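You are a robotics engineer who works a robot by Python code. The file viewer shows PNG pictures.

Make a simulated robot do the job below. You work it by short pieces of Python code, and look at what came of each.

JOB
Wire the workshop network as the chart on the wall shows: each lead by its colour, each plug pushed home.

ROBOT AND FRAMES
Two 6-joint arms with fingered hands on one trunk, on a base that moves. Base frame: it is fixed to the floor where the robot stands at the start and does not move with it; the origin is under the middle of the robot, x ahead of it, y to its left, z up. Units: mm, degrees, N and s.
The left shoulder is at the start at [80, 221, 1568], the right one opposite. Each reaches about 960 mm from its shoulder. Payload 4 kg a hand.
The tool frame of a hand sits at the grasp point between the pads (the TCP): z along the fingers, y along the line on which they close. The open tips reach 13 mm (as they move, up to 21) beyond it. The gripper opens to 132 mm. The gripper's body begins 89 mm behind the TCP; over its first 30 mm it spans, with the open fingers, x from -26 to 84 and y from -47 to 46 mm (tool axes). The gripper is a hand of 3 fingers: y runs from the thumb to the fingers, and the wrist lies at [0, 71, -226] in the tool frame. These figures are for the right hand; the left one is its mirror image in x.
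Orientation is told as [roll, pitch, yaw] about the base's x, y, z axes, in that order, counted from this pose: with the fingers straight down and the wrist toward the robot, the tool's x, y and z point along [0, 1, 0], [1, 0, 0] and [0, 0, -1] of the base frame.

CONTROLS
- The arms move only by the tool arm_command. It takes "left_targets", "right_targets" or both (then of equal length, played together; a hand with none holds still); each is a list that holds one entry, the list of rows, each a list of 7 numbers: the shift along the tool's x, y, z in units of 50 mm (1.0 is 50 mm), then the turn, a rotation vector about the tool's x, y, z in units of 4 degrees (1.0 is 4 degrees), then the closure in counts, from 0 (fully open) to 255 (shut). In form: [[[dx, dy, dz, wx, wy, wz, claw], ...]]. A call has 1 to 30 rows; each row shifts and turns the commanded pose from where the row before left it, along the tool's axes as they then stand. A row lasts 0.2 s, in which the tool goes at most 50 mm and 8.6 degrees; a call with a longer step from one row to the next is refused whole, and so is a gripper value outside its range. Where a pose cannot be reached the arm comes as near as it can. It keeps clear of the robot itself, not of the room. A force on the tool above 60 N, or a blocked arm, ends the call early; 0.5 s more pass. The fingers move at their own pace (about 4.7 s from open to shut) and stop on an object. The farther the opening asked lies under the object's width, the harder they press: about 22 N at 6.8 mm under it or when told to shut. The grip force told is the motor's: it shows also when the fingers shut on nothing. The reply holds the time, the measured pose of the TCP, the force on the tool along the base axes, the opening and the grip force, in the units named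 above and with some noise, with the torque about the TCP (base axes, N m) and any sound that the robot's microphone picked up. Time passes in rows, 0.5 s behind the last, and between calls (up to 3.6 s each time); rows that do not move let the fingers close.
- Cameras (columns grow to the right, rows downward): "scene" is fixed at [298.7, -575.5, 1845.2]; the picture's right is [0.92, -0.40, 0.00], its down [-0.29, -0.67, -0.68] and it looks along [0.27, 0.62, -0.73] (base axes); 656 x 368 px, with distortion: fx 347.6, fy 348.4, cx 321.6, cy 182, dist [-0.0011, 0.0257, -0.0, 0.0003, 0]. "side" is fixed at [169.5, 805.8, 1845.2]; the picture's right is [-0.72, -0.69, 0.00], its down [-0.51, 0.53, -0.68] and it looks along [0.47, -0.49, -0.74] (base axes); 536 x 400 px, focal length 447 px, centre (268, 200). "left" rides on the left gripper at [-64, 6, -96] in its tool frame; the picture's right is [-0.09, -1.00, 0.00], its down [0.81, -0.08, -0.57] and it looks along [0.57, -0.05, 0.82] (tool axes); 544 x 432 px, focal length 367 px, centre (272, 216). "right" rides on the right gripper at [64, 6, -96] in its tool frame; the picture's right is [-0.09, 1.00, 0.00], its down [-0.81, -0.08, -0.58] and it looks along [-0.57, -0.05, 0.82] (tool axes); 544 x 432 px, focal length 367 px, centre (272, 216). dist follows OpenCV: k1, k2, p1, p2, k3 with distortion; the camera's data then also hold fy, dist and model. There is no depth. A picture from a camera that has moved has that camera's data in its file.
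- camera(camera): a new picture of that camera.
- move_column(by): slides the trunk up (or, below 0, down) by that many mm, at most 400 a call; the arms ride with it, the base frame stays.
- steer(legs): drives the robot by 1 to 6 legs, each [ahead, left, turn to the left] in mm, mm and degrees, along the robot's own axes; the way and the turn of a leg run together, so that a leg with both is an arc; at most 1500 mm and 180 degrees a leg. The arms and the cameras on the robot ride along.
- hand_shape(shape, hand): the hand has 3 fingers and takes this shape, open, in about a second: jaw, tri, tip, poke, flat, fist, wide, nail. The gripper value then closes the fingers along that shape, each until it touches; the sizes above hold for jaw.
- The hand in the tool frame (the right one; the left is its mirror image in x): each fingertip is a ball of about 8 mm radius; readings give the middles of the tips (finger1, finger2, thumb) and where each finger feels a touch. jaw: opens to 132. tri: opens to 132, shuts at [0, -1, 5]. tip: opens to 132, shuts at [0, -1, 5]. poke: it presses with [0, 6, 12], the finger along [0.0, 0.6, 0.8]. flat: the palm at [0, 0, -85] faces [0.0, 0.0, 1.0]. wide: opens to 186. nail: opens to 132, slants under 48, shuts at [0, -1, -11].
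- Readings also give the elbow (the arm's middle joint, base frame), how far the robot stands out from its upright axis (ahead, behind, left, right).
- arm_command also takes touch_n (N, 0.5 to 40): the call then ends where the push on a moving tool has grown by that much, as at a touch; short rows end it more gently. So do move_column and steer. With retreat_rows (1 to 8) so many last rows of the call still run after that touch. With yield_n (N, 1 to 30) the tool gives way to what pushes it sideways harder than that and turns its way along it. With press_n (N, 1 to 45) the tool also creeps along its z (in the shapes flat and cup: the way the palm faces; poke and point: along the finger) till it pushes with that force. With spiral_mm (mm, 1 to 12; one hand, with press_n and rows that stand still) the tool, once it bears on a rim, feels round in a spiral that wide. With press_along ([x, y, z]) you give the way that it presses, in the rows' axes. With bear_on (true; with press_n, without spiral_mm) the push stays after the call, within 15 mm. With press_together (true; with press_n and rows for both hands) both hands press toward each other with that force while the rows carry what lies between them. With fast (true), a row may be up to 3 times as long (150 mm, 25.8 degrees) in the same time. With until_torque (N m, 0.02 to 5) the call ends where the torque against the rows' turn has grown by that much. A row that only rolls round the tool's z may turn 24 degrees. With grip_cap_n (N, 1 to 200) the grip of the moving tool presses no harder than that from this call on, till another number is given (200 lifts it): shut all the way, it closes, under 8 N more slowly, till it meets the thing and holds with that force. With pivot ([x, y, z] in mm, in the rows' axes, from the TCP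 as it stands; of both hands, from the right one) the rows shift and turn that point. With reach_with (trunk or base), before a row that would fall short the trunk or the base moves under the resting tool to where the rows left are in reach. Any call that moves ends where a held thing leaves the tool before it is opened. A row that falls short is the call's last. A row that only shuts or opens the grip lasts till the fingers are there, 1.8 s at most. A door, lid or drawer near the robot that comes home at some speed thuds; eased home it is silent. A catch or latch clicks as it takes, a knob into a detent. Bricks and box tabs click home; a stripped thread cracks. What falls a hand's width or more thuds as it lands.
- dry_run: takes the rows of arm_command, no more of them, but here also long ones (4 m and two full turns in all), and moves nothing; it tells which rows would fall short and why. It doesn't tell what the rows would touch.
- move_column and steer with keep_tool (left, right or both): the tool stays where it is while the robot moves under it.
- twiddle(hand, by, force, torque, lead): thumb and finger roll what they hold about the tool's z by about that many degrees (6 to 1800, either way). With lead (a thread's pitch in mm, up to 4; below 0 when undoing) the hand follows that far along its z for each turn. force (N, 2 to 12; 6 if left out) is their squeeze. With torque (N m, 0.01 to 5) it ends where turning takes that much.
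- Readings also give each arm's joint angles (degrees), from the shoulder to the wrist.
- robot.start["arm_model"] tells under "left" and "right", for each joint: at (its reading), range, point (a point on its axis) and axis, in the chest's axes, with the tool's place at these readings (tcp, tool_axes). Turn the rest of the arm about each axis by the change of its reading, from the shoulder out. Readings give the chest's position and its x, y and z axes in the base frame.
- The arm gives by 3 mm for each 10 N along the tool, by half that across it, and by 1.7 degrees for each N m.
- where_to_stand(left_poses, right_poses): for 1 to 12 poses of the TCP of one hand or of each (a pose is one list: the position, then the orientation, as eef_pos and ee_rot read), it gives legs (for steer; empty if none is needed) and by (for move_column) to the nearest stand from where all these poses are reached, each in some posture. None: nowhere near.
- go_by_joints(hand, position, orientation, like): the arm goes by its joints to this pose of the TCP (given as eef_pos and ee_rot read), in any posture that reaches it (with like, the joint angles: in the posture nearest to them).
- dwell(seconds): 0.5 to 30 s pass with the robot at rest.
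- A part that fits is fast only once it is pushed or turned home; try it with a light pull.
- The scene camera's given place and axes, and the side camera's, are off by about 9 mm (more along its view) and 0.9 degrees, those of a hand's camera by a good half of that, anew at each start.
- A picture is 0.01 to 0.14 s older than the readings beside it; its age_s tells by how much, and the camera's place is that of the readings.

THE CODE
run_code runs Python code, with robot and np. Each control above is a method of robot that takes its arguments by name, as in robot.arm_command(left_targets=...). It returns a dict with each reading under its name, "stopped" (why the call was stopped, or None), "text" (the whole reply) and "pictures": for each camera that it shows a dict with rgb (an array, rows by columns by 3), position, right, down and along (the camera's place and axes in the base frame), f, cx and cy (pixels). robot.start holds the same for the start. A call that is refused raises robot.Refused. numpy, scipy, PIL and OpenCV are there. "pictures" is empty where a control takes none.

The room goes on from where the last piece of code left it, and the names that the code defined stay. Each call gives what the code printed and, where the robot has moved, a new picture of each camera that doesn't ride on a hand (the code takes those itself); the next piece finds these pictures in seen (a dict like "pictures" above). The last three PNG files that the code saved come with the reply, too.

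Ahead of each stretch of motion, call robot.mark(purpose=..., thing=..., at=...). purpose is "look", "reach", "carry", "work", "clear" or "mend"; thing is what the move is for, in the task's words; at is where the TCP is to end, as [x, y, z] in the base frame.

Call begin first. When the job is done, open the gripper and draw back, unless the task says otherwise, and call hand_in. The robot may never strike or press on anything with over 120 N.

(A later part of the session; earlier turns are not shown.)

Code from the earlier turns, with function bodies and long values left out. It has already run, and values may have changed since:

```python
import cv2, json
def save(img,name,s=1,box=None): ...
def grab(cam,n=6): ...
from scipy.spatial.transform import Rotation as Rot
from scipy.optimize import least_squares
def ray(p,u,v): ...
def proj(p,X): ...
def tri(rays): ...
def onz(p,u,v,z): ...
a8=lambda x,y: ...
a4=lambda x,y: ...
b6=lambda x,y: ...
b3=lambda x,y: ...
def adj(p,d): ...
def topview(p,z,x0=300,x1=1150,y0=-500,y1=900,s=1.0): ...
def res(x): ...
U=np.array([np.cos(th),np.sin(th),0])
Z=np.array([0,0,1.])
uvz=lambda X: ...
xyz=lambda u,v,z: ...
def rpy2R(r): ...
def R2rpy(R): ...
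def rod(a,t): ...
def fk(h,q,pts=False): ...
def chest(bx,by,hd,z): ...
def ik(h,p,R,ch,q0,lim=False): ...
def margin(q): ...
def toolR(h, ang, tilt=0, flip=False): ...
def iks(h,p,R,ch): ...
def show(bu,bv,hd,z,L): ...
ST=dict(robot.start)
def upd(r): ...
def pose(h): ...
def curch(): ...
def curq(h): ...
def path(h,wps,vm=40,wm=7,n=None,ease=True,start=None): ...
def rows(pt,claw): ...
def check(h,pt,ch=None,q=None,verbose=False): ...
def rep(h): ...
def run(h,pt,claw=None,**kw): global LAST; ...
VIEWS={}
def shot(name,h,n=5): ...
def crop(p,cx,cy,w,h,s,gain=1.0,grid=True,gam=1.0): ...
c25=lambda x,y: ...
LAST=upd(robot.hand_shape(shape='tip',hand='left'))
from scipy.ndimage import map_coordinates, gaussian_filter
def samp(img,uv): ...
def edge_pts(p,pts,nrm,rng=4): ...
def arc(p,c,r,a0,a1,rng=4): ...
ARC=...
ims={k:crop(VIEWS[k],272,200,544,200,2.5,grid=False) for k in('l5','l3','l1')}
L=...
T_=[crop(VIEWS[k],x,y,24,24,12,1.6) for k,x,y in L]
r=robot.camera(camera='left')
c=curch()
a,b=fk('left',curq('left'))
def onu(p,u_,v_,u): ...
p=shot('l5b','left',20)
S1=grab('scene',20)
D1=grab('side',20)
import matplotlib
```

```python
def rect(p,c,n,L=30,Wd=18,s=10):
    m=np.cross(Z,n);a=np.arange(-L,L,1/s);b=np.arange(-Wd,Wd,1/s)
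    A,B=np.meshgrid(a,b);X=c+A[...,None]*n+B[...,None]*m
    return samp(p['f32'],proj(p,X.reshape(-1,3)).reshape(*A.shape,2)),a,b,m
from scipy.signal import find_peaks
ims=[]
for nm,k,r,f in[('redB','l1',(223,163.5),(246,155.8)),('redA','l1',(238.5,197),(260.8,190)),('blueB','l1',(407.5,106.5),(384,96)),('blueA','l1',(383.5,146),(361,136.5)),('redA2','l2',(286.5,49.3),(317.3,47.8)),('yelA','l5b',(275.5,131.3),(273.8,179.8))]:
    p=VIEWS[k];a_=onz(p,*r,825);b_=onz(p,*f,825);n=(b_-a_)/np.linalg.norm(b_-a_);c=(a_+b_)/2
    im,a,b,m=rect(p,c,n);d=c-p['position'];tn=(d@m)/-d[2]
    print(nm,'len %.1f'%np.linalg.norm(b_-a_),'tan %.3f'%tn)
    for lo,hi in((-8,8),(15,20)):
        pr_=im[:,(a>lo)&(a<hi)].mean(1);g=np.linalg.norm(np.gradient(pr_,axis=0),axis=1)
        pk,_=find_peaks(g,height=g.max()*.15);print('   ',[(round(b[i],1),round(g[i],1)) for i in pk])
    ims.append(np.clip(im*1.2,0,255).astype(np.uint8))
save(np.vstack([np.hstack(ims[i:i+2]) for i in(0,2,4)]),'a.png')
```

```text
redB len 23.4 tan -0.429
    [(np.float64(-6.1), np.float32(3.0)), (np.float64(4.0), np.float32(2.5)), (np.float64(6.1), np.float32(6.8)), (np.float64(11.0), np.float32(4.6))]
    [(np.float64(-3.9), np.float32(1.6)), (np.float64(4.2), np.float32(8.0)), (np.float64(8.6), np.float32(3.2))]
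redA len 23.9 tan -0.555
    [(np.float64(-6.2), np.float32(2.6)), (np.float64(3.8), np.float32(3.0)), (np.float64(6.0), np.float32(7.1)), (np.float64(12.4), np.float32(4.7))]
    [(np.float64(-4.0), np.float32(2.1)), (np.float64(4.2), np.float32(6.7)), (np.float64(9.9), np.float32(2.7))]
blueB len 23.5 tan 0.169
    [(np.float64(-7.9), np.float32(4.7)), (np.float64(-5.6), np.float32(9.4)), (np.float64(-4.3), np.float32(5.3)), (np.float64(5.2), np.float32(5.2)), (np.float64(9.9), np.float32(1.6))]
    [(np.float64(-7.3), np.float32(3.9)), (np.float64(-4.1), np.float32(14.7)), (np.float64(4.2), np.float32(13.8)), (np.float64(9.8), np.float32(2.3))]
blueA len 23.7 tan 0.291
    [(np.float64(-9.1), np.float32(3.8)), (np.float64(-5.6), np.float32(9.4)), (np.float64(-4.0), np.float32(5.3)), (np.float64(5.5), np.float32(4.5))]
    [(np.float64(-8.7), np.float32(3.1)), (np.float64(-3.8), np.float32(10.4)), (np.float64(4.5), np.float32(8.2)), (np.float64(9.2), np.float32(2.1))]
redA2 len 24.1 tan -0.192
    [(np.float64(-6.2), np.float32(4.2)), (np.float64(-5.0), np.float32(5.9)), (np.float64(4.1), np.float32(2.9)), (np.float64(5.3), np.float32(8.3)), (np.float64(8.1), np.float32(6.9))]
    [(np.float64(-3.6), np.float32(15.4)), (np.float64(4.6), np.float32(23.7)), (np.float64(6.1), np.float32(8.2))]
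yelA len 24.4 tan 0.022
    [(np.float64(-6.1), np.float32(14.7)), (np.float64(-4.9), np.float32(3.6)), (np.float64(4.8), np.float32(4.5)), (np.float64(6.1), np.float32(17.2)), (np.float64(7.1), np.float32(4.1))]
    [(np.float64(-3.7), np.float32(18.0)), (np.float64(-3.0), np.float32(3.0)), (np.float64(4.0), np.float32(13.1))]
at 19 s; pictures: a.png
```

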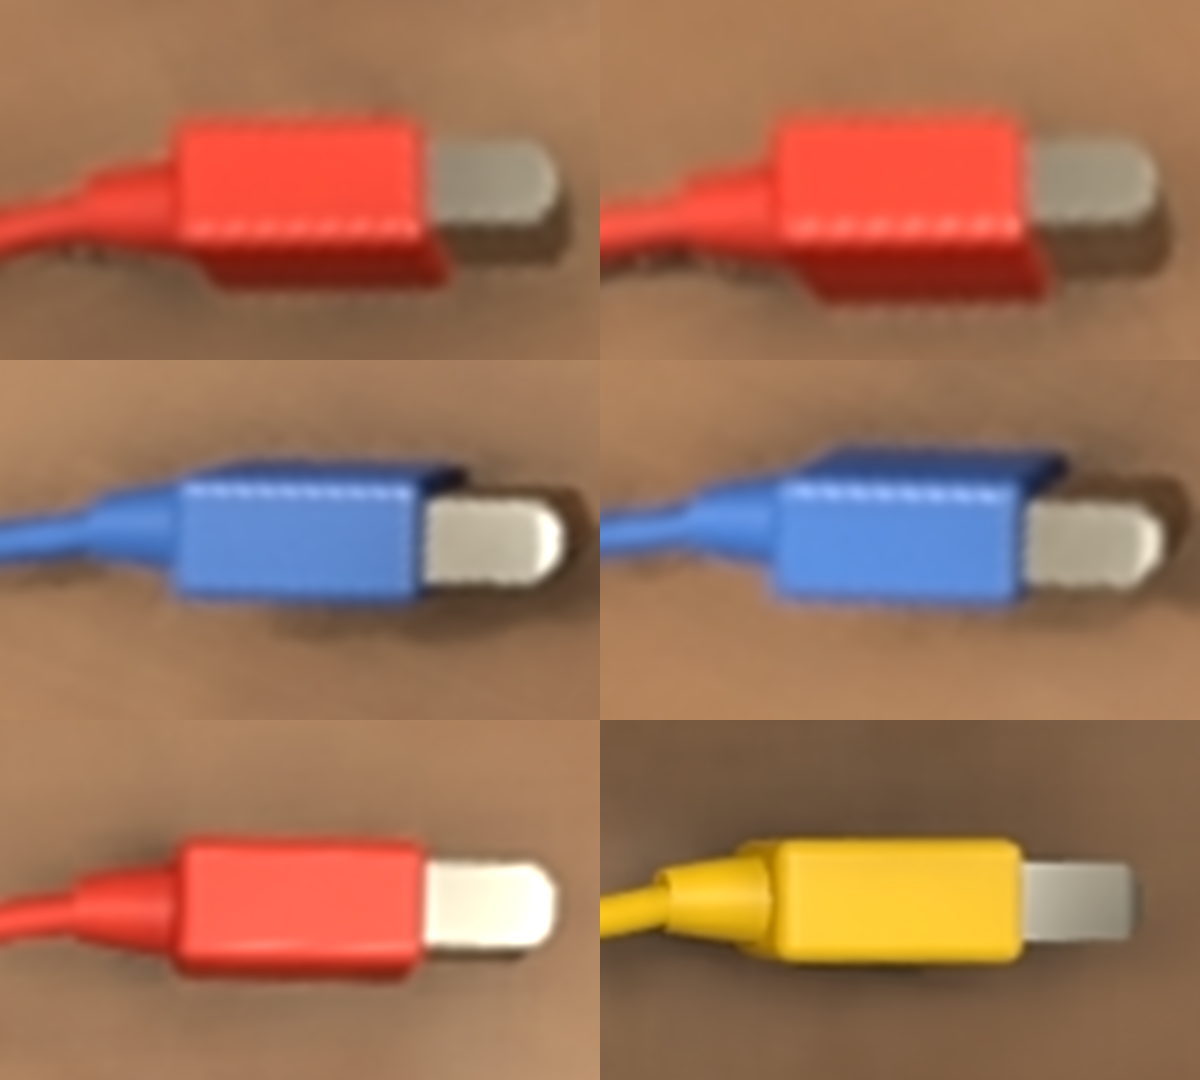

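```python
def nomcam(h):
    if h=='left': r=np.array([-0.0926,-0.9957,0.001]);a=np.array([0.5732,-0.0525,0.8177]);pos=np.array([-64,6,-96.])
    else: r=np.array([-0.0926,0.9957,-0.001]);a=np.array([-0.5732,-0.0525,0.8177]);pos=np.array([64,6,-96.])
    a/=np.linalg.norm(a);r=r-a*(r@a);r/=np.linalg.norm(r)
    return dict(position=pos,right=r,along=a,down=np.cross(a,r),f=367.4,cx=272.,cy=216.)
print(nomcam('left')['down'],nomcam('right')['down'])
def fitballs(h,ARC,rot=.3):
    def f(x):
        c=adj(nomcam(h),x[:6]);r=[x[:3]/5,x[3:6]/rot,x[7:16]/.4]
        for k,i,e in ARC:
            X=VIEWS[k]['tips'][i]+x[7+3*i:10+3*i]
            r.append([(np.linalg.norm(np.cross(X-c['position'],ray(c,*q)[1]))-x[6])/.3 for q in e])
        return np.concatenate(r)
    s=least_squares(f,np.r_[np.zeros(6),8,np.zeros(9)])
    print(s.x,s.cost,np.sqrt(np.diag(np.linalg.inv(s.jac.T@s.jac)))[:7]);return s.x
xl=fitballs('left',ARC)
save(np.hstack([crop(VIEWS['l5b'],375,240,130,130,6,2.5),crop(VIEWS['l5b'],175,210,130,130,6,2.5)]),'a.png')
save(np.hstack([crop(S1,452,295,70,70,10,1.8),crop(D1,365,105,70,70,10,2)]),'b.png')
```

```text
[ 0.81 -0.08 -0.58] [-0.81 -0.08 -0.58]
[-2.96  0.3   4.1  -0.05  0.07  0.38  7.91  0.24 -0.19 -0.46  0.02  0.09  0.47 -0.24  0.1  -0.03] 7.261236091618606 [0.56 0.45 0.45 0.15 0.29 0.15 0.15]
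at 19 s; pictures: a.png, b.png
```

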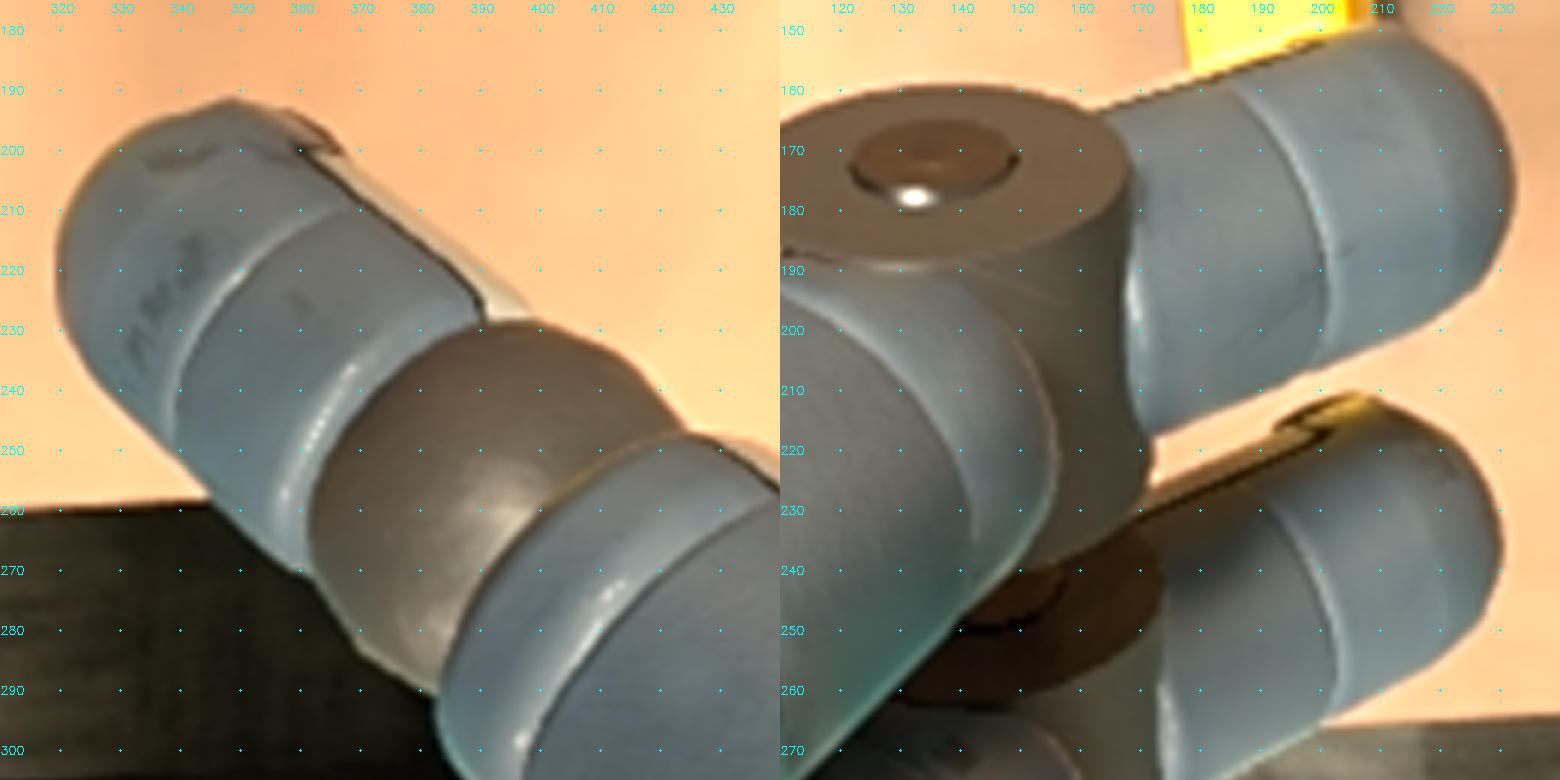

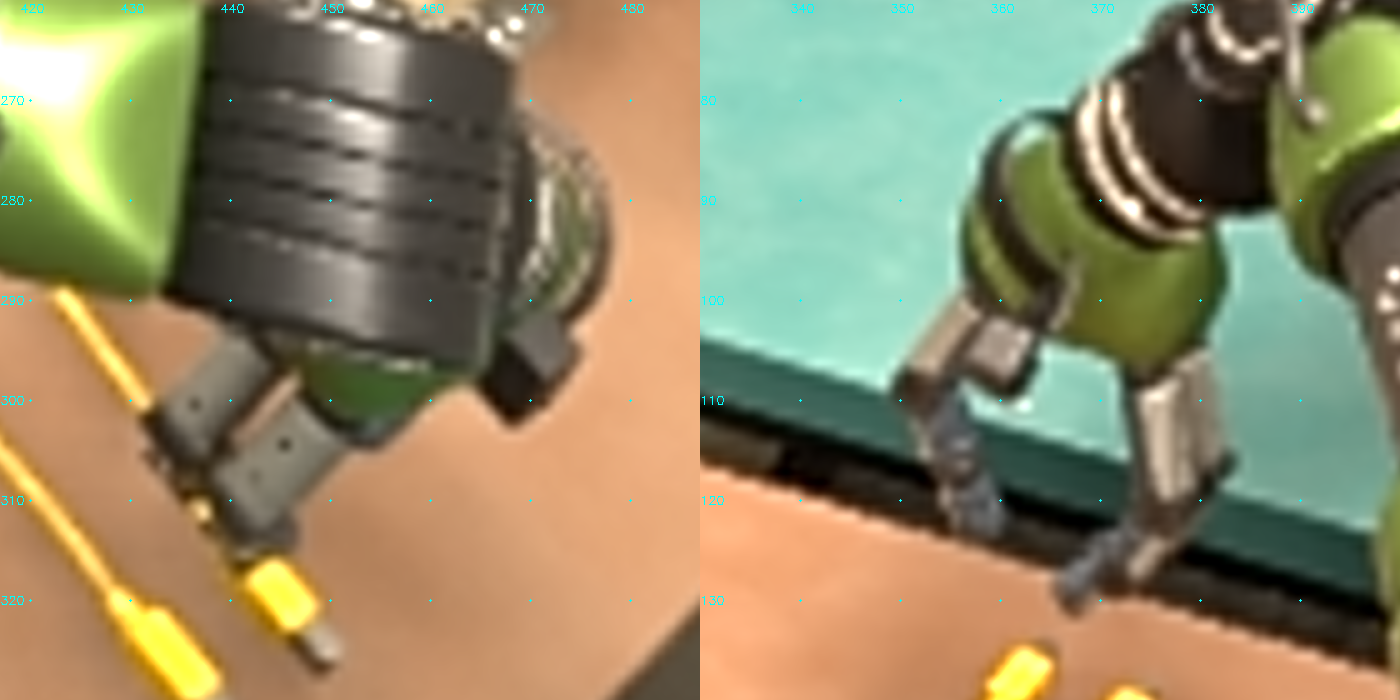

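```python
CAM={'left':adj(nomcam('left'),xl[:6]),'right':nomcam('right')}
TB={'left':xl[7:16].reshape(3,3),'right':np.zeros((3,3))}
def camtool(p):
    n=nomcam(p['hand']);A=np.c_[p['right'],p['down'],p['along']];B=np.c_[n['right'],n['down'],n['along']]
    R=Rot.from_matrix(A@B.T).as_matrix();return p['position']-R@n['position'],R
def cal(p,src='tool'):
    t,R=p['tool'] if src=='tool' else camtool(p);c=CAM[p['hand']];q=dict(p)
    q['position']=t+R@c['position']
    for k in('right','down','along'): q[k]=R@c[k]
    return q
for src in('tool','cam'):
  for k,a,b in[('POE',(519,854),(472,602)),('UPLINK',(931,806),(970,638)),('FRbot',(464,788),(405,529)),('FLbot',(986,722),(1025,575))]:
    X,e=tri([ray(cal(VIEWS['l1'],src),*c25(*a)),ray(cal(VIEWS['l2'],src),*c25(*b))]);print(src,k,uvz(X),np.round(e,2))
  X,e=tri([ray(cal(VIEWS['l1'],src),131.5,322.3),ray(cal(VIEWS['l2'],src),88.7,206.4),ray(cal(VIEWS['l3'],src),539,149.5)]);print(src,'fsFL',uvz(X),np.round(e,2))
  X,e=tri([ray(cal(VIEWS['l1'],src),90.1,355.5),ray(cal(VIEWS['l3'],src),528.7,214)]);print(src,'MAIN',uvz(X),np.round(e,2))
p=cal(VIEWS['l5b'])
a_=onz(p,275.5,131.3,823);b_=onz(p,273.8,179.8,823);n=(b_-a_)/np.linalg.norm(b_-a_);ang=np.degrees(np.arctan2(n[1],n[0]));print(a_,b_,ang,np.linalg.norm(b_-a_))
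m=np.cross(Z,n)
R=toolR('left',ang)@rod([1,0,0],np.radians(-8));tips=np.array(ST['left_fingertips'])+TB['left']
print((R@tips.T).T,m)
thumb=b_-14*n+2*m+Z*(8+20)
tgt=thumb-R@tips[2];print(tgt)
pl=path('left',[(tgt,R)],vm=18);check('left',pl)
robot.mark(purpose='reach',thing='yellow lead, first plug',at=[float(x) for x in tgt-20*Z])
run('left',pl)
p=shot('l6','left',8);save(p['rgb'],'a.png',2.5);print(camtool(p)[0],p['tool'][0],tgt)
save(crop(p,320,150,140,140,8,1.3),'b.png')
```

```text
tool POE [844.22  20.47 849.68] [0.22 0.22]
tool UPLINK [845.88 221.82 849.2 ] [0.13 0.13]
tool FRbot [844.98 -17.54 802.3 ] [0.41 0.41]
tool FLbot [847.1  260.14 801.06] [0.07 0.07]
tool fsFL [844.84 -95.79 801.77] [0.48 0.67 1.1 ]
tool MAIN [ 838.06 -131.23  853.89] [0.06 0.06]
cam POE [836.31  23.3  857.84] [0.22 0.22]
cam UPLINK [839.68 219.68 855.59] [0.22 0.22]
cam FRbot [837.25 -13.78 811.57] [0.57 0.57]
cam FLbot [841.11 257.23 808.25] [0.24 0.24]
cam fsFL [845.17 -95.97 802.54] [1.57 1.53 0.7 ]
cam MAIN [ 838.54 -131.85  855.44] [0.25 0.25]
[ 782.73 -319.08  823.  ] [ 786.77 -343.15  823.  ] -80.46602981055912 24.406843157334347
[[-23.85   7.72  -2.27]
 [-20.12 -15.67  -3.07]
 [ 21.2    4.    -6.73]] [ 0.99  0.17 -0.  ]
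[ 765.22 -333.01  857.73]
left rows 4 maxstep 11 min margin 39.5 err 0.0 end [ -58.   43.   53.  -25.  -75. -126.] max dq [0. 1. 3. 2. 0. 1.]
t 20.8 stopped None | uvz [ 647.43 -530.38  856.  ] rpy [0.3, -8.0, -170.6] F(uvz) [ 0.04 -0.22  0.5 ] w 27.5 g 0.0 tips [[-11.8, 21.9, 5.8], [12.1, 21.7, 5.7], [-0.2, -22.4, 3.7]] q [ -58.2   42.9   52.2  -25.3  -75.1 -125.9]
    left joints allow a turn about the tool's z of [40.0, -30.0]
[ 767.23 -336.25  856.63] [ 766.8 -335.4  856. ] [ 765.22 -333.01  857.73]
at 21 s; pictures: scene, side, a.png, b.png
```

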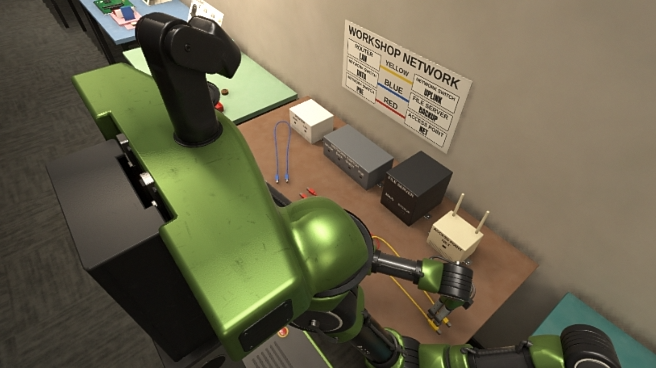

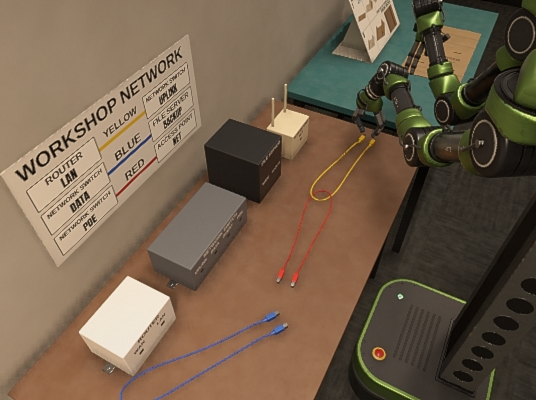

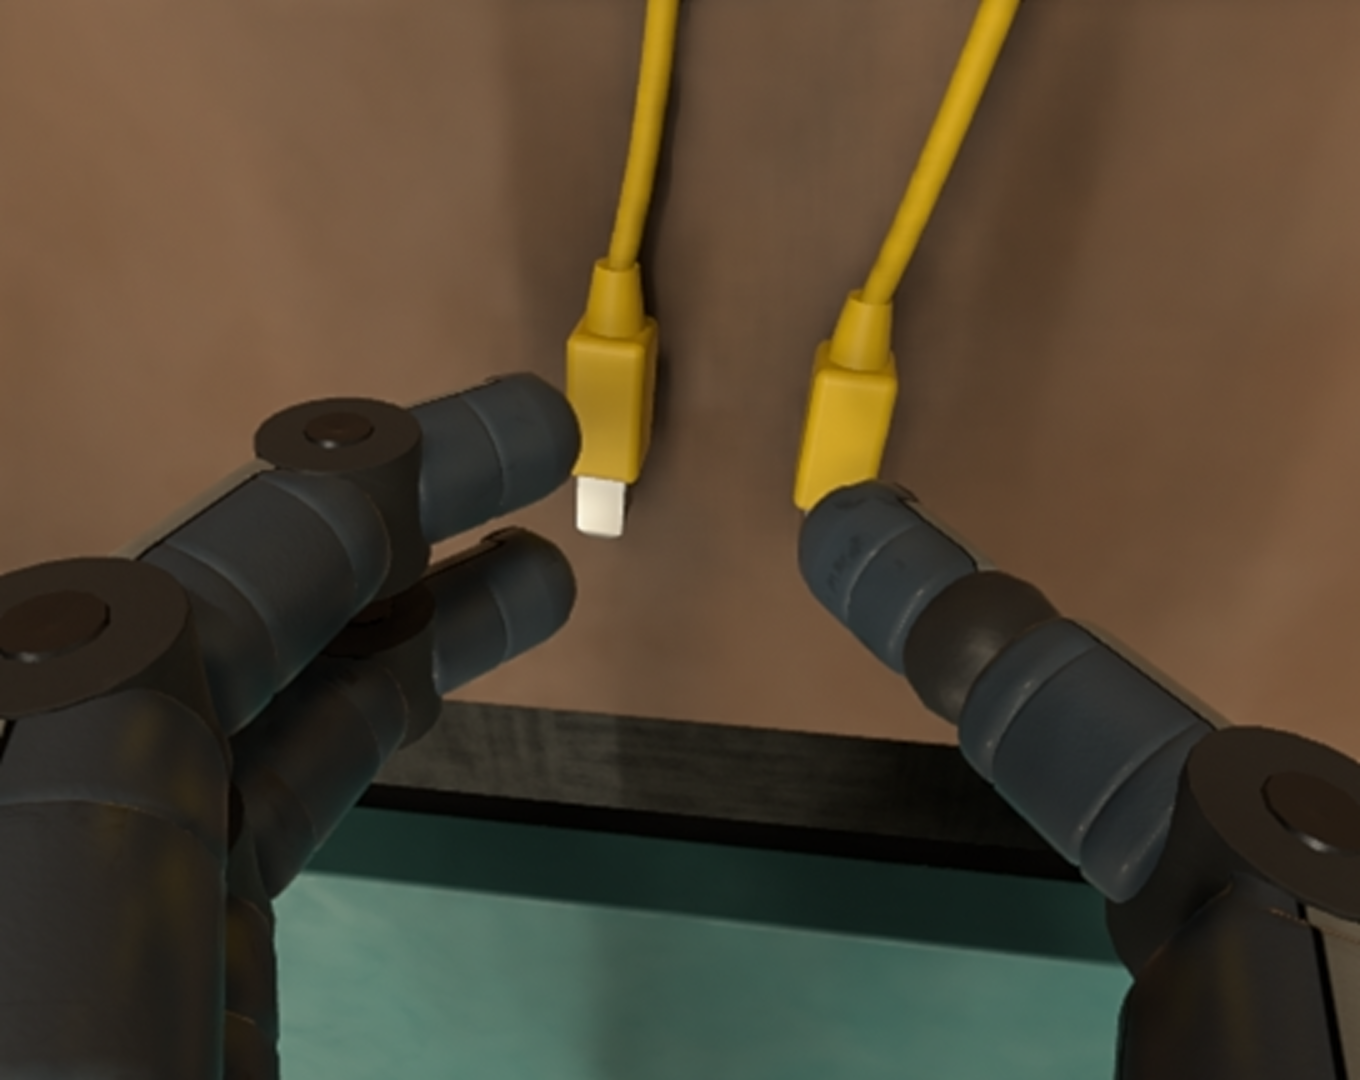

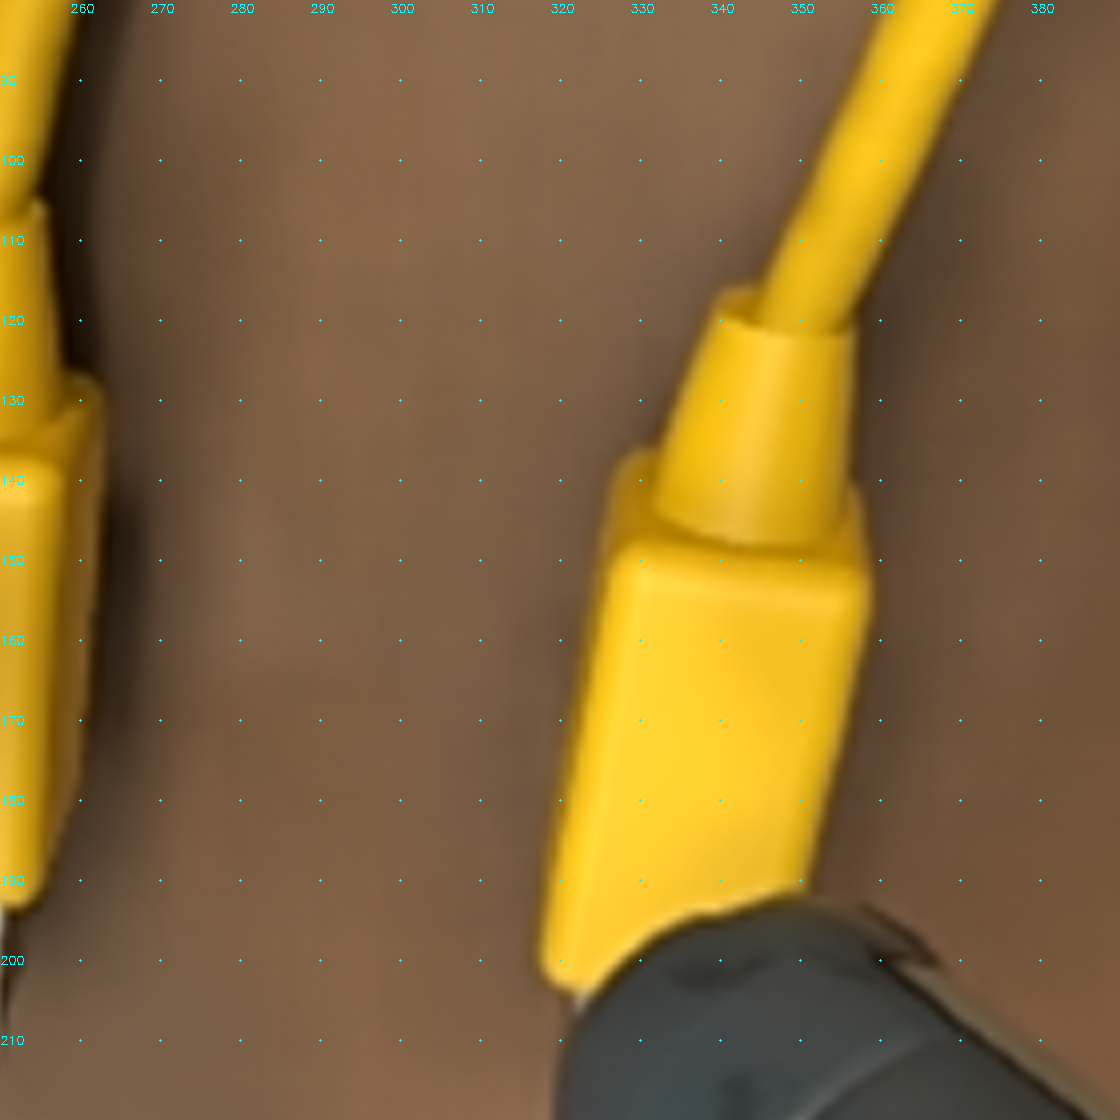

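```python
from scipy.spatial import ConvexHull
DIM=dict(L=24.5,A=12.3,B=14.,na=8.,nb=11.5,nl=13.5,r=1.2,c0=4.7,c1=3.4,cl=10.5,ch=1.5,chl=2.8)
_i=np.arange(60)+.5;SPH=np.c_[np.sqrt(1-(1-2*_i/60)**2)*np.cos(_i*2.39996),np.sqrt(1-(1-2*_i/60)**2)*np.sin(_i*2.39996),1-2*_i/60];SPH=np.r_[SPH,np.eye(3),-np.eye(3)]
def parts(d):
    # plug frame: origin = middle of body's front, x to the nose tip, y = wide way, z = thin way
    r=d['r'];C=np.array([[x,y*(d['B']/2-r),z*(d['A']/2-r)] for x in(-r,-d['L']+r) for y in(-1,1) for z in(-1,1)])
    body=(C[:,None]+r*SPH[None]).reshape(-1,3)
    nose=np.array([[x,y*(d['nb']/2-c),z*(d['na']/2-c)] for x,c in((0,0),(d['nl']-d['chl'],0),(d['nl'],d['ch'])) for y in(-1,1) for z in(-1,1)])
    a=np.linspace(0,2*np.pi,36,endpoint=False)
    cone=np.r_[np.c_[0*a-d['L'],d['c0']*np.cos(a),d['c0']*np.sin(a)],np.c_[0*a-d['L']-d['cl'],d['c1']*np.cos(a),d['c1']*np.sin(a)]]
    return [body,nose,cone]
def fmask(p,grow=1.2):
    h=p['hand'];c=CAM[h];m=np.zeros((432,544),np.uint8)
    for i,t in enumerate(p['tips']+TB[h]):
        sg=1 if i<2 else -1
        X=np.r_[t+(8+grow)*SPH,t+[0,sg*20,-22]+(10.5+grow)*SPH]
        cv2.fillConvexPoly(m,cv2.convexHull(proj(c,X).astype(np.int32)),1)
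    return m
def sil(c,t,R,d,mask,rng,use=(0,1,2)):
    H=[];out=[]
    for X in parts(d):
        q=proj(c,t+X@R.T);H.append(q[ConvexHull(q).vertices])
    for k,h in enumerate(H):
        if k not in use: continue
        e=np.roll(h,-1,0)-h;l=np.linalg.norm(e,axis=1);s=np.r_[0,np.cumsum(l)];ss=np.arange(0,s[-1],1.5);j=np.searchsorted(s,ss,'right')-1
        pts=h[j]+e[j]*((ss-s[j])/l[j])[:,None];nr=np.c_[e[j,1],-e[j,0]]/l[j][:,None]
        ok=[]
        for q,n_,jj in zip(pts,nr,j):
            good=3<q[0]<540 and 3<q[1]<428 and not mask[int(q[1]),int(q[0])]
            for k2 in {0:[2],1:[0],2:[0]}[k]:
                if cv2.pointPolygonTest(H[k2].astype(np.float32),tuple(map(float,q)),True)>-2.5: good=False
            if k==2 and l[jj]<8: good=False
            ok.append(good)
        ok=np.array(ok)
        if ok.any():
            f,g=edge_pts(c,pts[ok],nr[ok],rng);w=(g>.8)&(np.linalg.norm(f-pts[ok],axis=1)<rng-.15);out.append((k,f[w],nr[ok][w]))
    return out,H
def fitplug(cams,t,R,free=(),flat=False,z=None,rngs=(6,4,2.5,2),use=(0,1,2),quiet=False,pri=None):
    d=dict(DIM);masks=[fmask(c) for c in cams];R_=R.copy();rv=np.zeros(3)
    for rng in rngs:
        E=[sil(c,t,R,d,m,rng,use)[0] for c,m in zip(cams,masks)]
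        def un(x):
            dd=dict(d);dd.update(zip(free,x[6:]));return x[:3],Rot.from_rotvec(np.radians(x[3:6])).as_matrix()@R_,dd
        def f(x):
            tt,RR,dd=un(x);PX=parts(dd);r=[]
            for c,e in zip(cams,E):
                for k,q,n_ in e: r.append(((q*n_).sum(1)-(n_@proj(c,tt+PX[k]@RR.T).T).max(1))/.4)
            r.append(x[3:5]/(.02 if flat else 20))
            if z is not None: r.append(np.full(20,(tt[2]-z)/.1))
            if pri is not None: r.append(pri(tt,RR))
            r.append([(dd[k]-DIM[k])/2 for k in free])
            return np.concatenate(r)
        s=least_squares(f,np.r_[t,rv,[d[k] for k in free]],loss='soft_l1',diff_step=None,x_scale=1.0);t,R,d=un(s.x);rv=s.x[3:6]
    sd=np.sqrt(np.diag(np.linalg.inv(s.jac.T@s.jac)))
    if not quiet: print('plug uvz',uvz(t),'ypr',ypr(R),{k:round(d[k],2) for k in free},'med res %.2f px'%(np.median(np.abs(s.fun))*.4),'n',len(s.fun),'sd',sd)
    ims=[]
    for c,m,e in zip(cams,masks,E):
        q=proj(c,t-8*R[:,0]);im=crop(c,q[0],q[1],120,150,6,1.4,grid=True);x0,y0,s_=crop.o
        for h in sil(c,t,R,d,m,2)[1]: cv2.polylines(im,[((h-[x0,y0])*s_).astype(np.int32)],True,(0,255,0),1)
        for k,f_,n_ in e:
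            for a in f_: cv2.circle(im,tuple(map(int,(a-[x0,y0])*s_)),1,(255,0,255),-1)
        ims.append(im)
    fitplug.im=np.hstack(ims);return t,R,d
def ypr(R): return Rot.from_matrix(R).as_euler('ZYX',degrees=True)
def Rypr(y,p_=0,r=0): return Rot.from_euler('ZYX',[y,p_,r],degrees=True).as_matrix()
c5,c6=cal(VIEWS['l5b'],'cam'),cal(VIEWS['l6'],'cam')
X,e=tri([ray(c5,275.5,131.3),ray(c6,343,151)]);print(X,e)
R=Rypr(-80.5,0,90);t=X+24.5*R[:,0]-7*Z
tA,RA,d=fitplug([c5,c6],t,R,free=('L','A','B','na','c0','c1'),flat=True);save(fitplug.im,'a.png')
X=onz(c6,242,137,tA[2]+7);R=Rypr(-81,0,90);t=X+24.5*R[:,0]-7*Z
tB,RB,d=fitplug([c5,c6],t,R,free=('L','A','B','na','c0','c1'),flat=True);save(fitplug.im,'b.png')
```

```text
[ 785.02 -321.98  821.16] [0.35302002989976466, 0.35302002989979614]
plug uvz [ 666.24 -547.4   812.1 ] ypr [-80.3    0.    90.01] {'L': np.float64(23.55), 'A': np.float64(12.14), 'B': np.float64(15.67), 'na': np.float64(7.84), 'c0': np.float64(4.59), 'c1': np.float64(3.34)} med res 0.21 px n 254 sd [0.07 0.24 0.42 0.02 0.02 0.1  0.23 0.06 0.5  0.1  0.04 0.09]
plug uvz [ 626.53 -546.36  808.33] ypr [-80.94   0.    90.  ] {'L': np.float64(25.49), 'A': np.float64(12.7), 'B': np.float64(14.49), 'na': np.float64(7.97), 'c0': np.float64(4.64), 'c1': np.float64(3.53)} med res 0.21 px n 199 sd [0.09 0.71 1.02 0.02 0.02 0.08 0.28 0.13 0.31 0.13 2.   0.05]
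at 21 s; pictures: a.png, b.png
```

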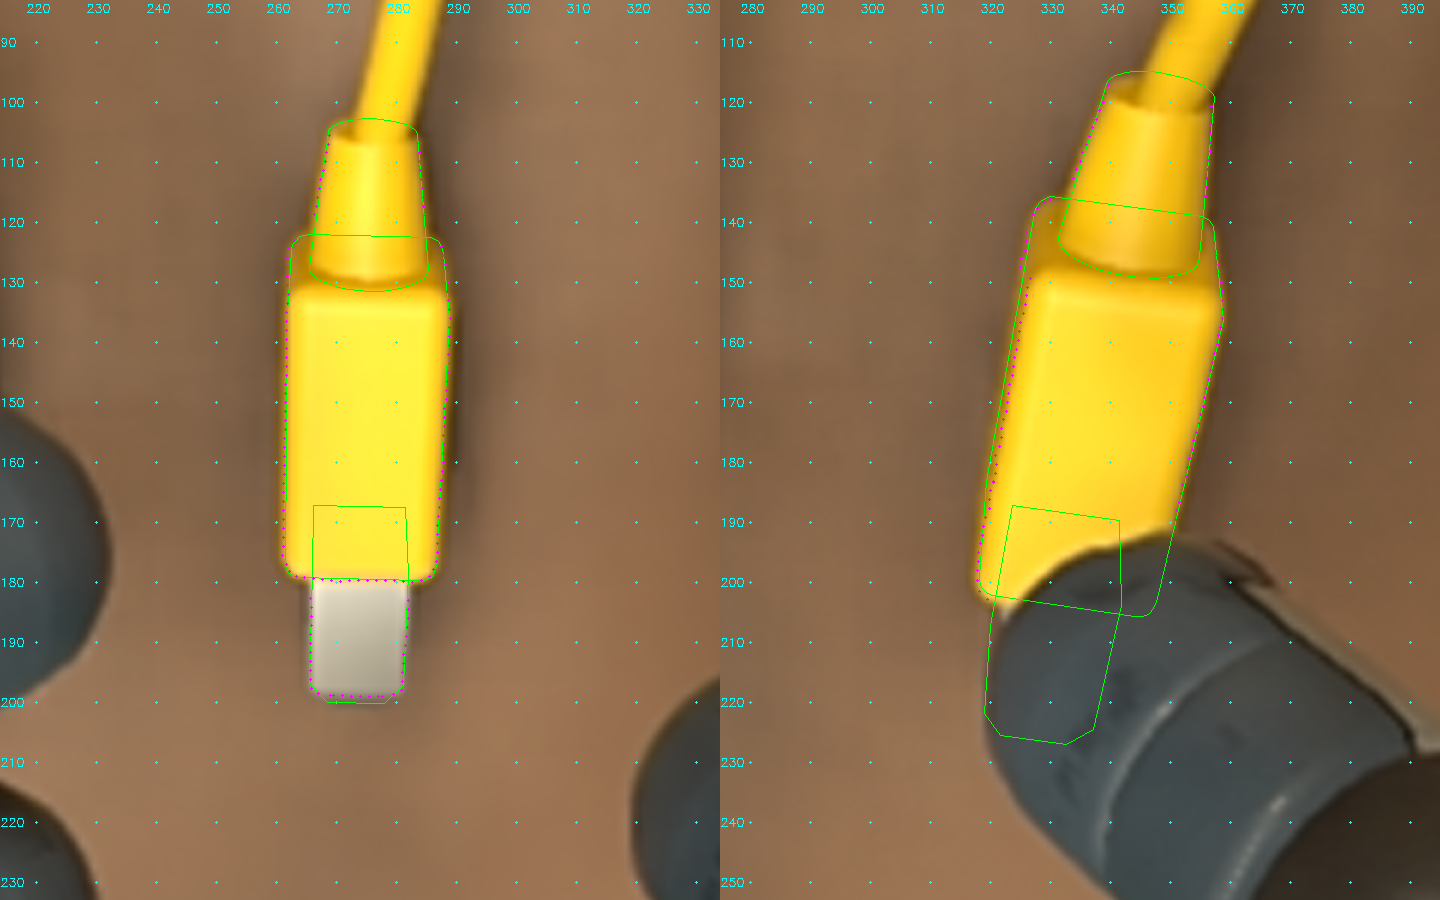

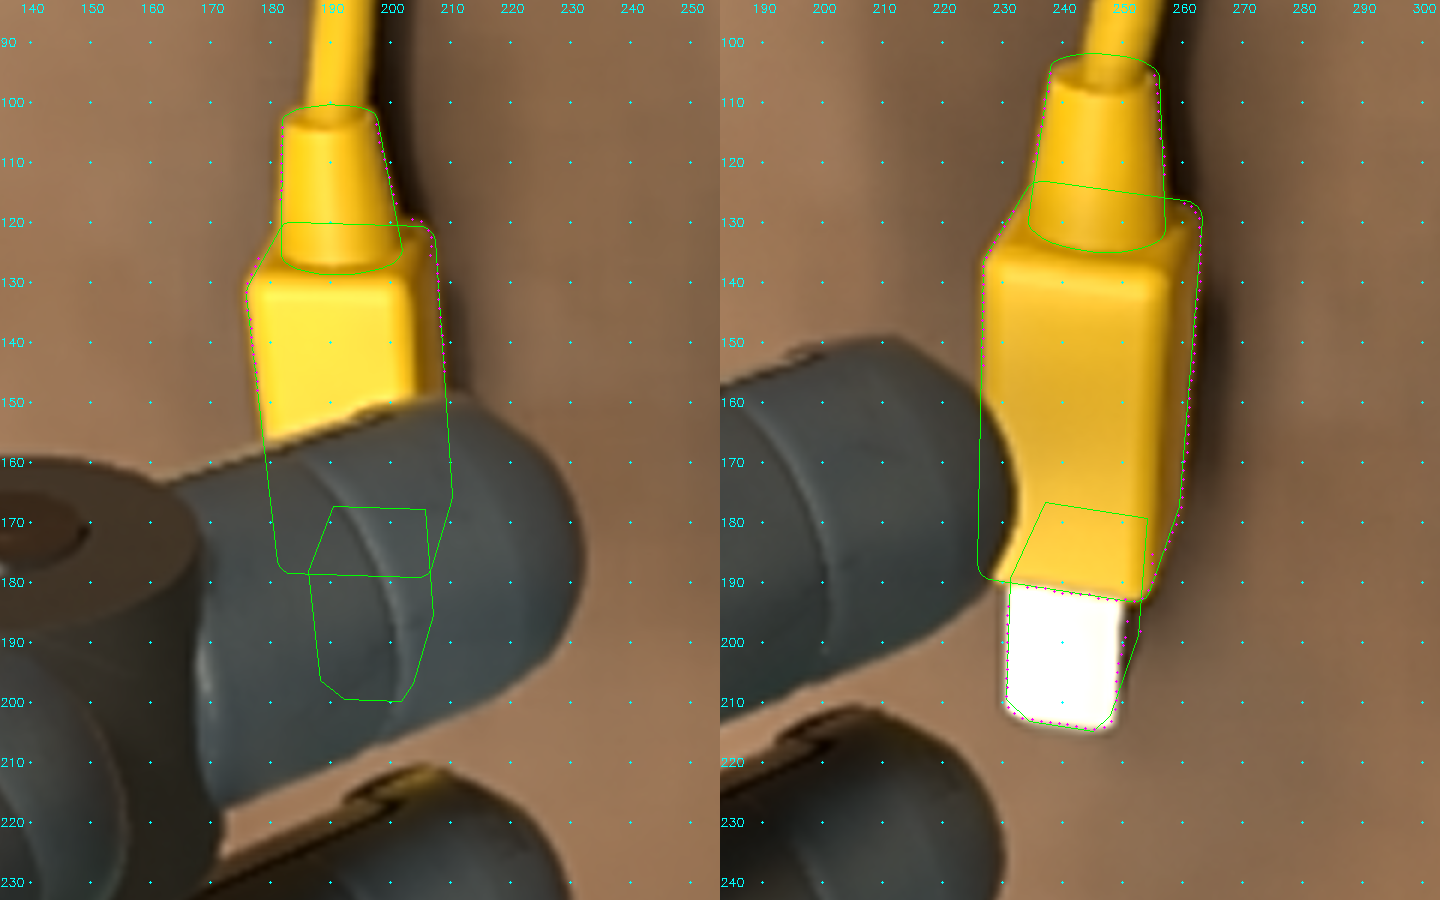

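```python
DIM.update(L=24.3,A=12.4,B=14.5)
def rpose(h): return np.array(ST[h+'_eef_pos'],float),rpy2R(ST[h+'_ee_rot'])
def pose(h):
    p=dict(robot.camera(camera=h)['pictures'][h]);p['hand']=h;return camtool(p)
def rep(h):
    p,R=pose(h)
    print('t',ST['time'],'stopped',ST['stopped'],'| uvz',uvz(p),'read',uvz(rpose(h)[0]),'rpy',R2rpy(R),'F(uvz)',uvz(np.array(ST[h+'_contact_force'])),'w',ST[h+'_width'],'g',ST[h+'_gripper_force'],'tips',ST[h+'_fingertips'],'q',curq(h))
    for k in LAST:
        if k not in robot.start and 'allow a turn' not in k: print('   ',k,LAST[k])
def tipsw(h):
    p,R=pose(h);return p+(np.array(ST[h+'_fingertips'])+TB[h])@R.T
p0,R=pose('left');n=RA[:,0];m=np.cross(Z,n)
th_=tA-13*n+2.3*m;dl=th_-tipsw('left')[2];dl[2]=0;print(dl,tipsw('left'))
h0=tipsw('left')[2][2]-8-822
pt=[(p0,R),(p0+dl*.6-Z*h0*.25,R),(p0+dl-Z*h0*.5,R),(p0+dl-Z*h0*.75,R),(p0+dl-Z*h0*.9,R),(p0+dl-Z*h0,R)]+[(p0+dl-Z*(h0+i),R) for i in range(1,13)]
robot.mark(purpose='reach',thing='yellow lead, first plug',at=[float(x) for x in pt[9][0]])
run('left',pt,touch_n=1.5);print(tipsw('left'))
p=shot('l7','left',8);save(p['rgb'],'a.png',2.5)
```

```text
[ 1.14 -1.13  0.  ] [[ 743.41 -328.44  854.32]
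 [ 747.04 -351.85  853.64]
 [ 788.45 -332.36  849.88]]
t 23.5 stopped stopped in row 11 (left hand): the force on the tool changed by as much as was asked; the commanded pose now lies on the row's line, as far along as the tool got | uvz [ 648.4  -531.82  833.58] read [ 647.75 -531.1   831.6 ] rpy [   0.36   -7.88 -170.92] F(uvz) [0.12 0.07 0.3 ] w 28.2 g 0.1 tips [[-11.8, 21.9, 5.8], [12.1, 21.7, 5.7], [-0.2, -22.4, 3.7]] q [ -58.3   43.7   46.8  -26.   -70.9 -123.7]
    left_touch [None, None, [-3.5, -25.7, 14.6]]
    stopped in row 11 (left hand) the force on the tool changed by as much as was asked; the commanded pose now lies on the row's line, as far along as the tool got
[[ 744.33 -328.64  831.19]
 [ 747.89 -352.06  830.54]
 [ 789.37 -332.7   826.89]]
at 24 s; pictures: scene, side, a.png
```

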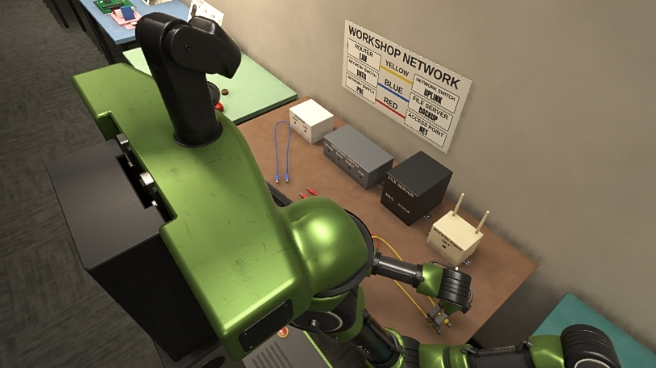

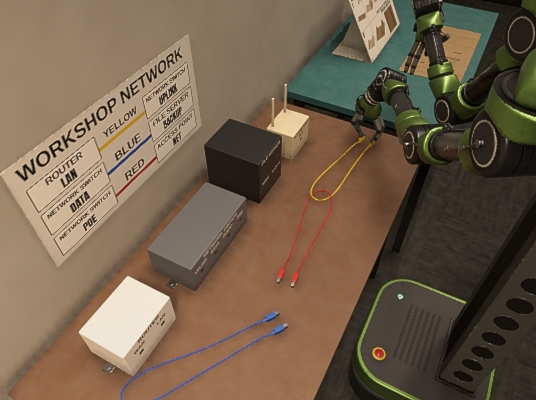

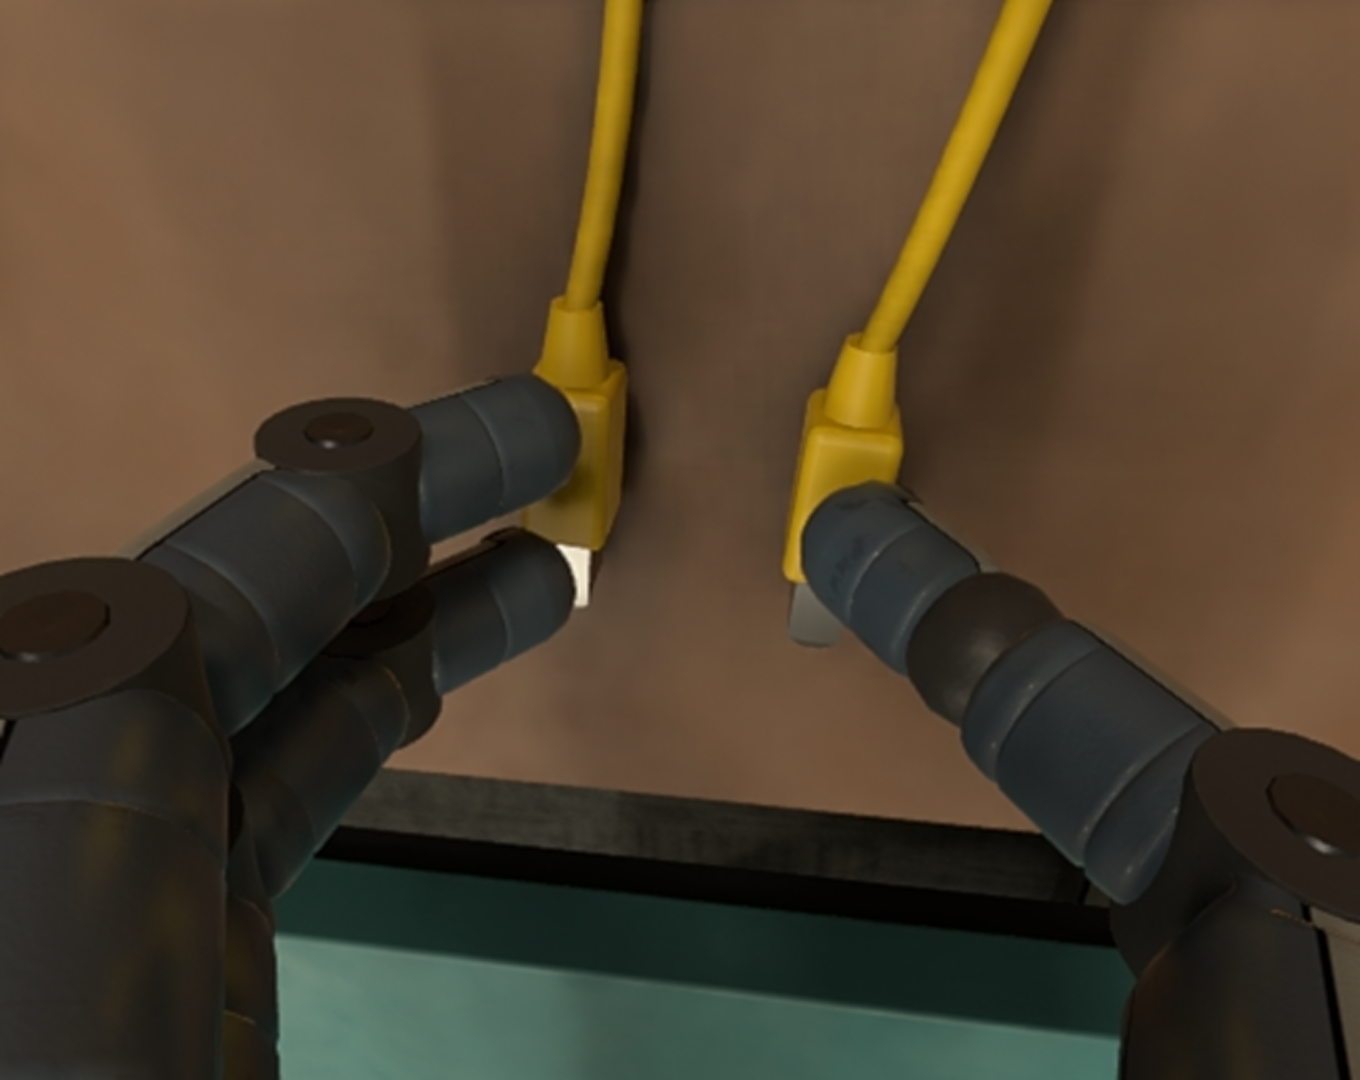

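```python
c7=cal(VIEWS['l7'],'cam')
tA,RA,d=fitplug([c5,c6,c7],tA,RA,free=('L','A','B','na','nl'),flat=True);save(fitplug.im,'a.png')
tB,RB,d=fitplug([c5,c6,c7],tB,RB,free=('L','A','B','na','nl'),flat=True);save(fitplug.im,'b.png')
t7,R7,d=fitplug([c7],tA,RA,flat=True)
print(Rypr(ypr(R7)[0]).T@(tipsw('left')[2]-t7))
print(LAST['text'])
```

```text
plug uvz [ 666.29 -548.03  812.71] ypr [-80.08   0.    90.03] {'L': np.float64(25.07), 'A': np.float64(12.2), 'B': np.float64(12.3), 'na': np.float64(7.76), 'nl': np.float64(11.76)} med res 0.38 px n 375 sd [0.06 0.19 0.28 0.02 0.03 0.08 0.22 0.05 0.51 0.09 0.19]
plug uvz [ 627.37 -544.03  812.04] ypr [-81.36   0.    90.01] {'L': np.float64(24.74), 'A': np.float64(12.38), 'B': np.float64(14.81), 'na': np.float64(7.4), 'nl': np.float64(13.05)} med res 0.27 px n 290 sd [0.07 0.44 0.62 0.02 0.02 0.08 0.22 0.08 0.34 0.11 0.15]
plug uvz [ 666.64 -547.38  811.24] ypr [-79.77   0.    90.03] {} med res 0.50 px n 119 sd [0.09 0.23 0.3  0.02 0.02 0.09]
[-13.74   1.94  15.65]
time: 23.5
left_eef_pos: [767.3, -336.0, 831.6]
left_ee_rot: [0.3, -8.0, -170.6]
left_contact_force: [0.1, 0.1, 0.3]
left_wrist_torque: [0.01, 0.0, -0.03]
left_width: 28.2
left_gripper_force: 0.1
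left_shape: tip
left_fingertips: [[-11.8, 21.9, 5.8], [12.1, 21.7, 5.7], [-0.2, -22.4, 3.7]]
left_touch: [-, -, [-3.5, -25.7, 14.6]]
left_joint angles: [-58.3, 43.7, 0.0, 46.8, -26.0, -70.9, -123.7]
left_elbow: [474.1, -108.8, 1102.4]
right_eef_pos: [787.9, -642.3, 985.7]
right_ee_rot: [-0.1, 0.1, 95.7]
right_contact_force: [0.0, 0.2, -0.4]
right_wrist_torque: [-0.02, -0.01, -0.02]
right_width: 131.9
right_gripper_force: 0.0
right_shape: jaw
right_fingertips: [[12.4, 73.8, 4.9], [-12.9, 74.0, 4.3], [0.2, -75.5, 4.4]]
right_joint angles: [45.9, 22.1, 0.0, 109.7, -32.2, -103.0, -141.5]
right_elbow: [533.5, -432.7, 1014.4]
left joints allow a turn about the tool's z of: [40.0, -30.0]
trunk travel left (down, up): [-600.0, 240.0]
robot x, y, heading: [243.8, -149.0, 15.8]
stands out: [523.0, 290.0, 319.0, 708.0]
chest position: [249.4, -152.1, 1346.9]
chest axes: [[0.9625, 0.2714, -0.0022], [-0.2714, 0.9625, 0.0024], [0.0027, -0.0017, 1.0]]
stopped in row 11 (left hand): the force on the tool changed by as much as was asked; the commanded pose now lies on the row's line, as far along as the tool got
at 24 s; pictures: none, as the robot has not moved
```

```python
p0,R=pose('left');n=R7[:,0];m=np.cross(Z,n)
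prof=[(0,0),(.6,-.9),(2.6,-.9),(5,-.8),(7.5,-.8),(10,-.9),(12.5,-1.2),(15,-1.6),(18,-2),(22,-2),(27,-2),(31,-2)]
pt=[(p0+a*m+b*Z,R) for a,b in prof]
robot.mark(purpose='work',thing='yellow lead, first plug: roll it flat',at=[float(x) for x in pt[-1][0]])
run('left',pt);print(tipsw('left'))
p=shot('l8','left',8);save(p['rgb'],'a.png',2.5)
```

```text
t 26.9 stopped None | uvz [ 678.4  -536.03  831.43] read [ 678.52 -533.62  830.8 ] rpy [   0.3    -8.03 -170.75] F(uvz) [0.33 0.43 0.  ] w 26.4 g 0.1 tips [[-11.8, 21.9, 5.8], [12.1, 21.7, 5.7], [-0.4, -23.1, 4.9]] q [ -56.1   49.7   35.3  -26.2  -65.  -123.2]
[[ 774.33 -324.64  829.12]
 [ 777.96 -348.06  828.44]
 [ 819.85 -328.3   823.4 ]]
at 27 s; pictures: scene, side, a.png
```

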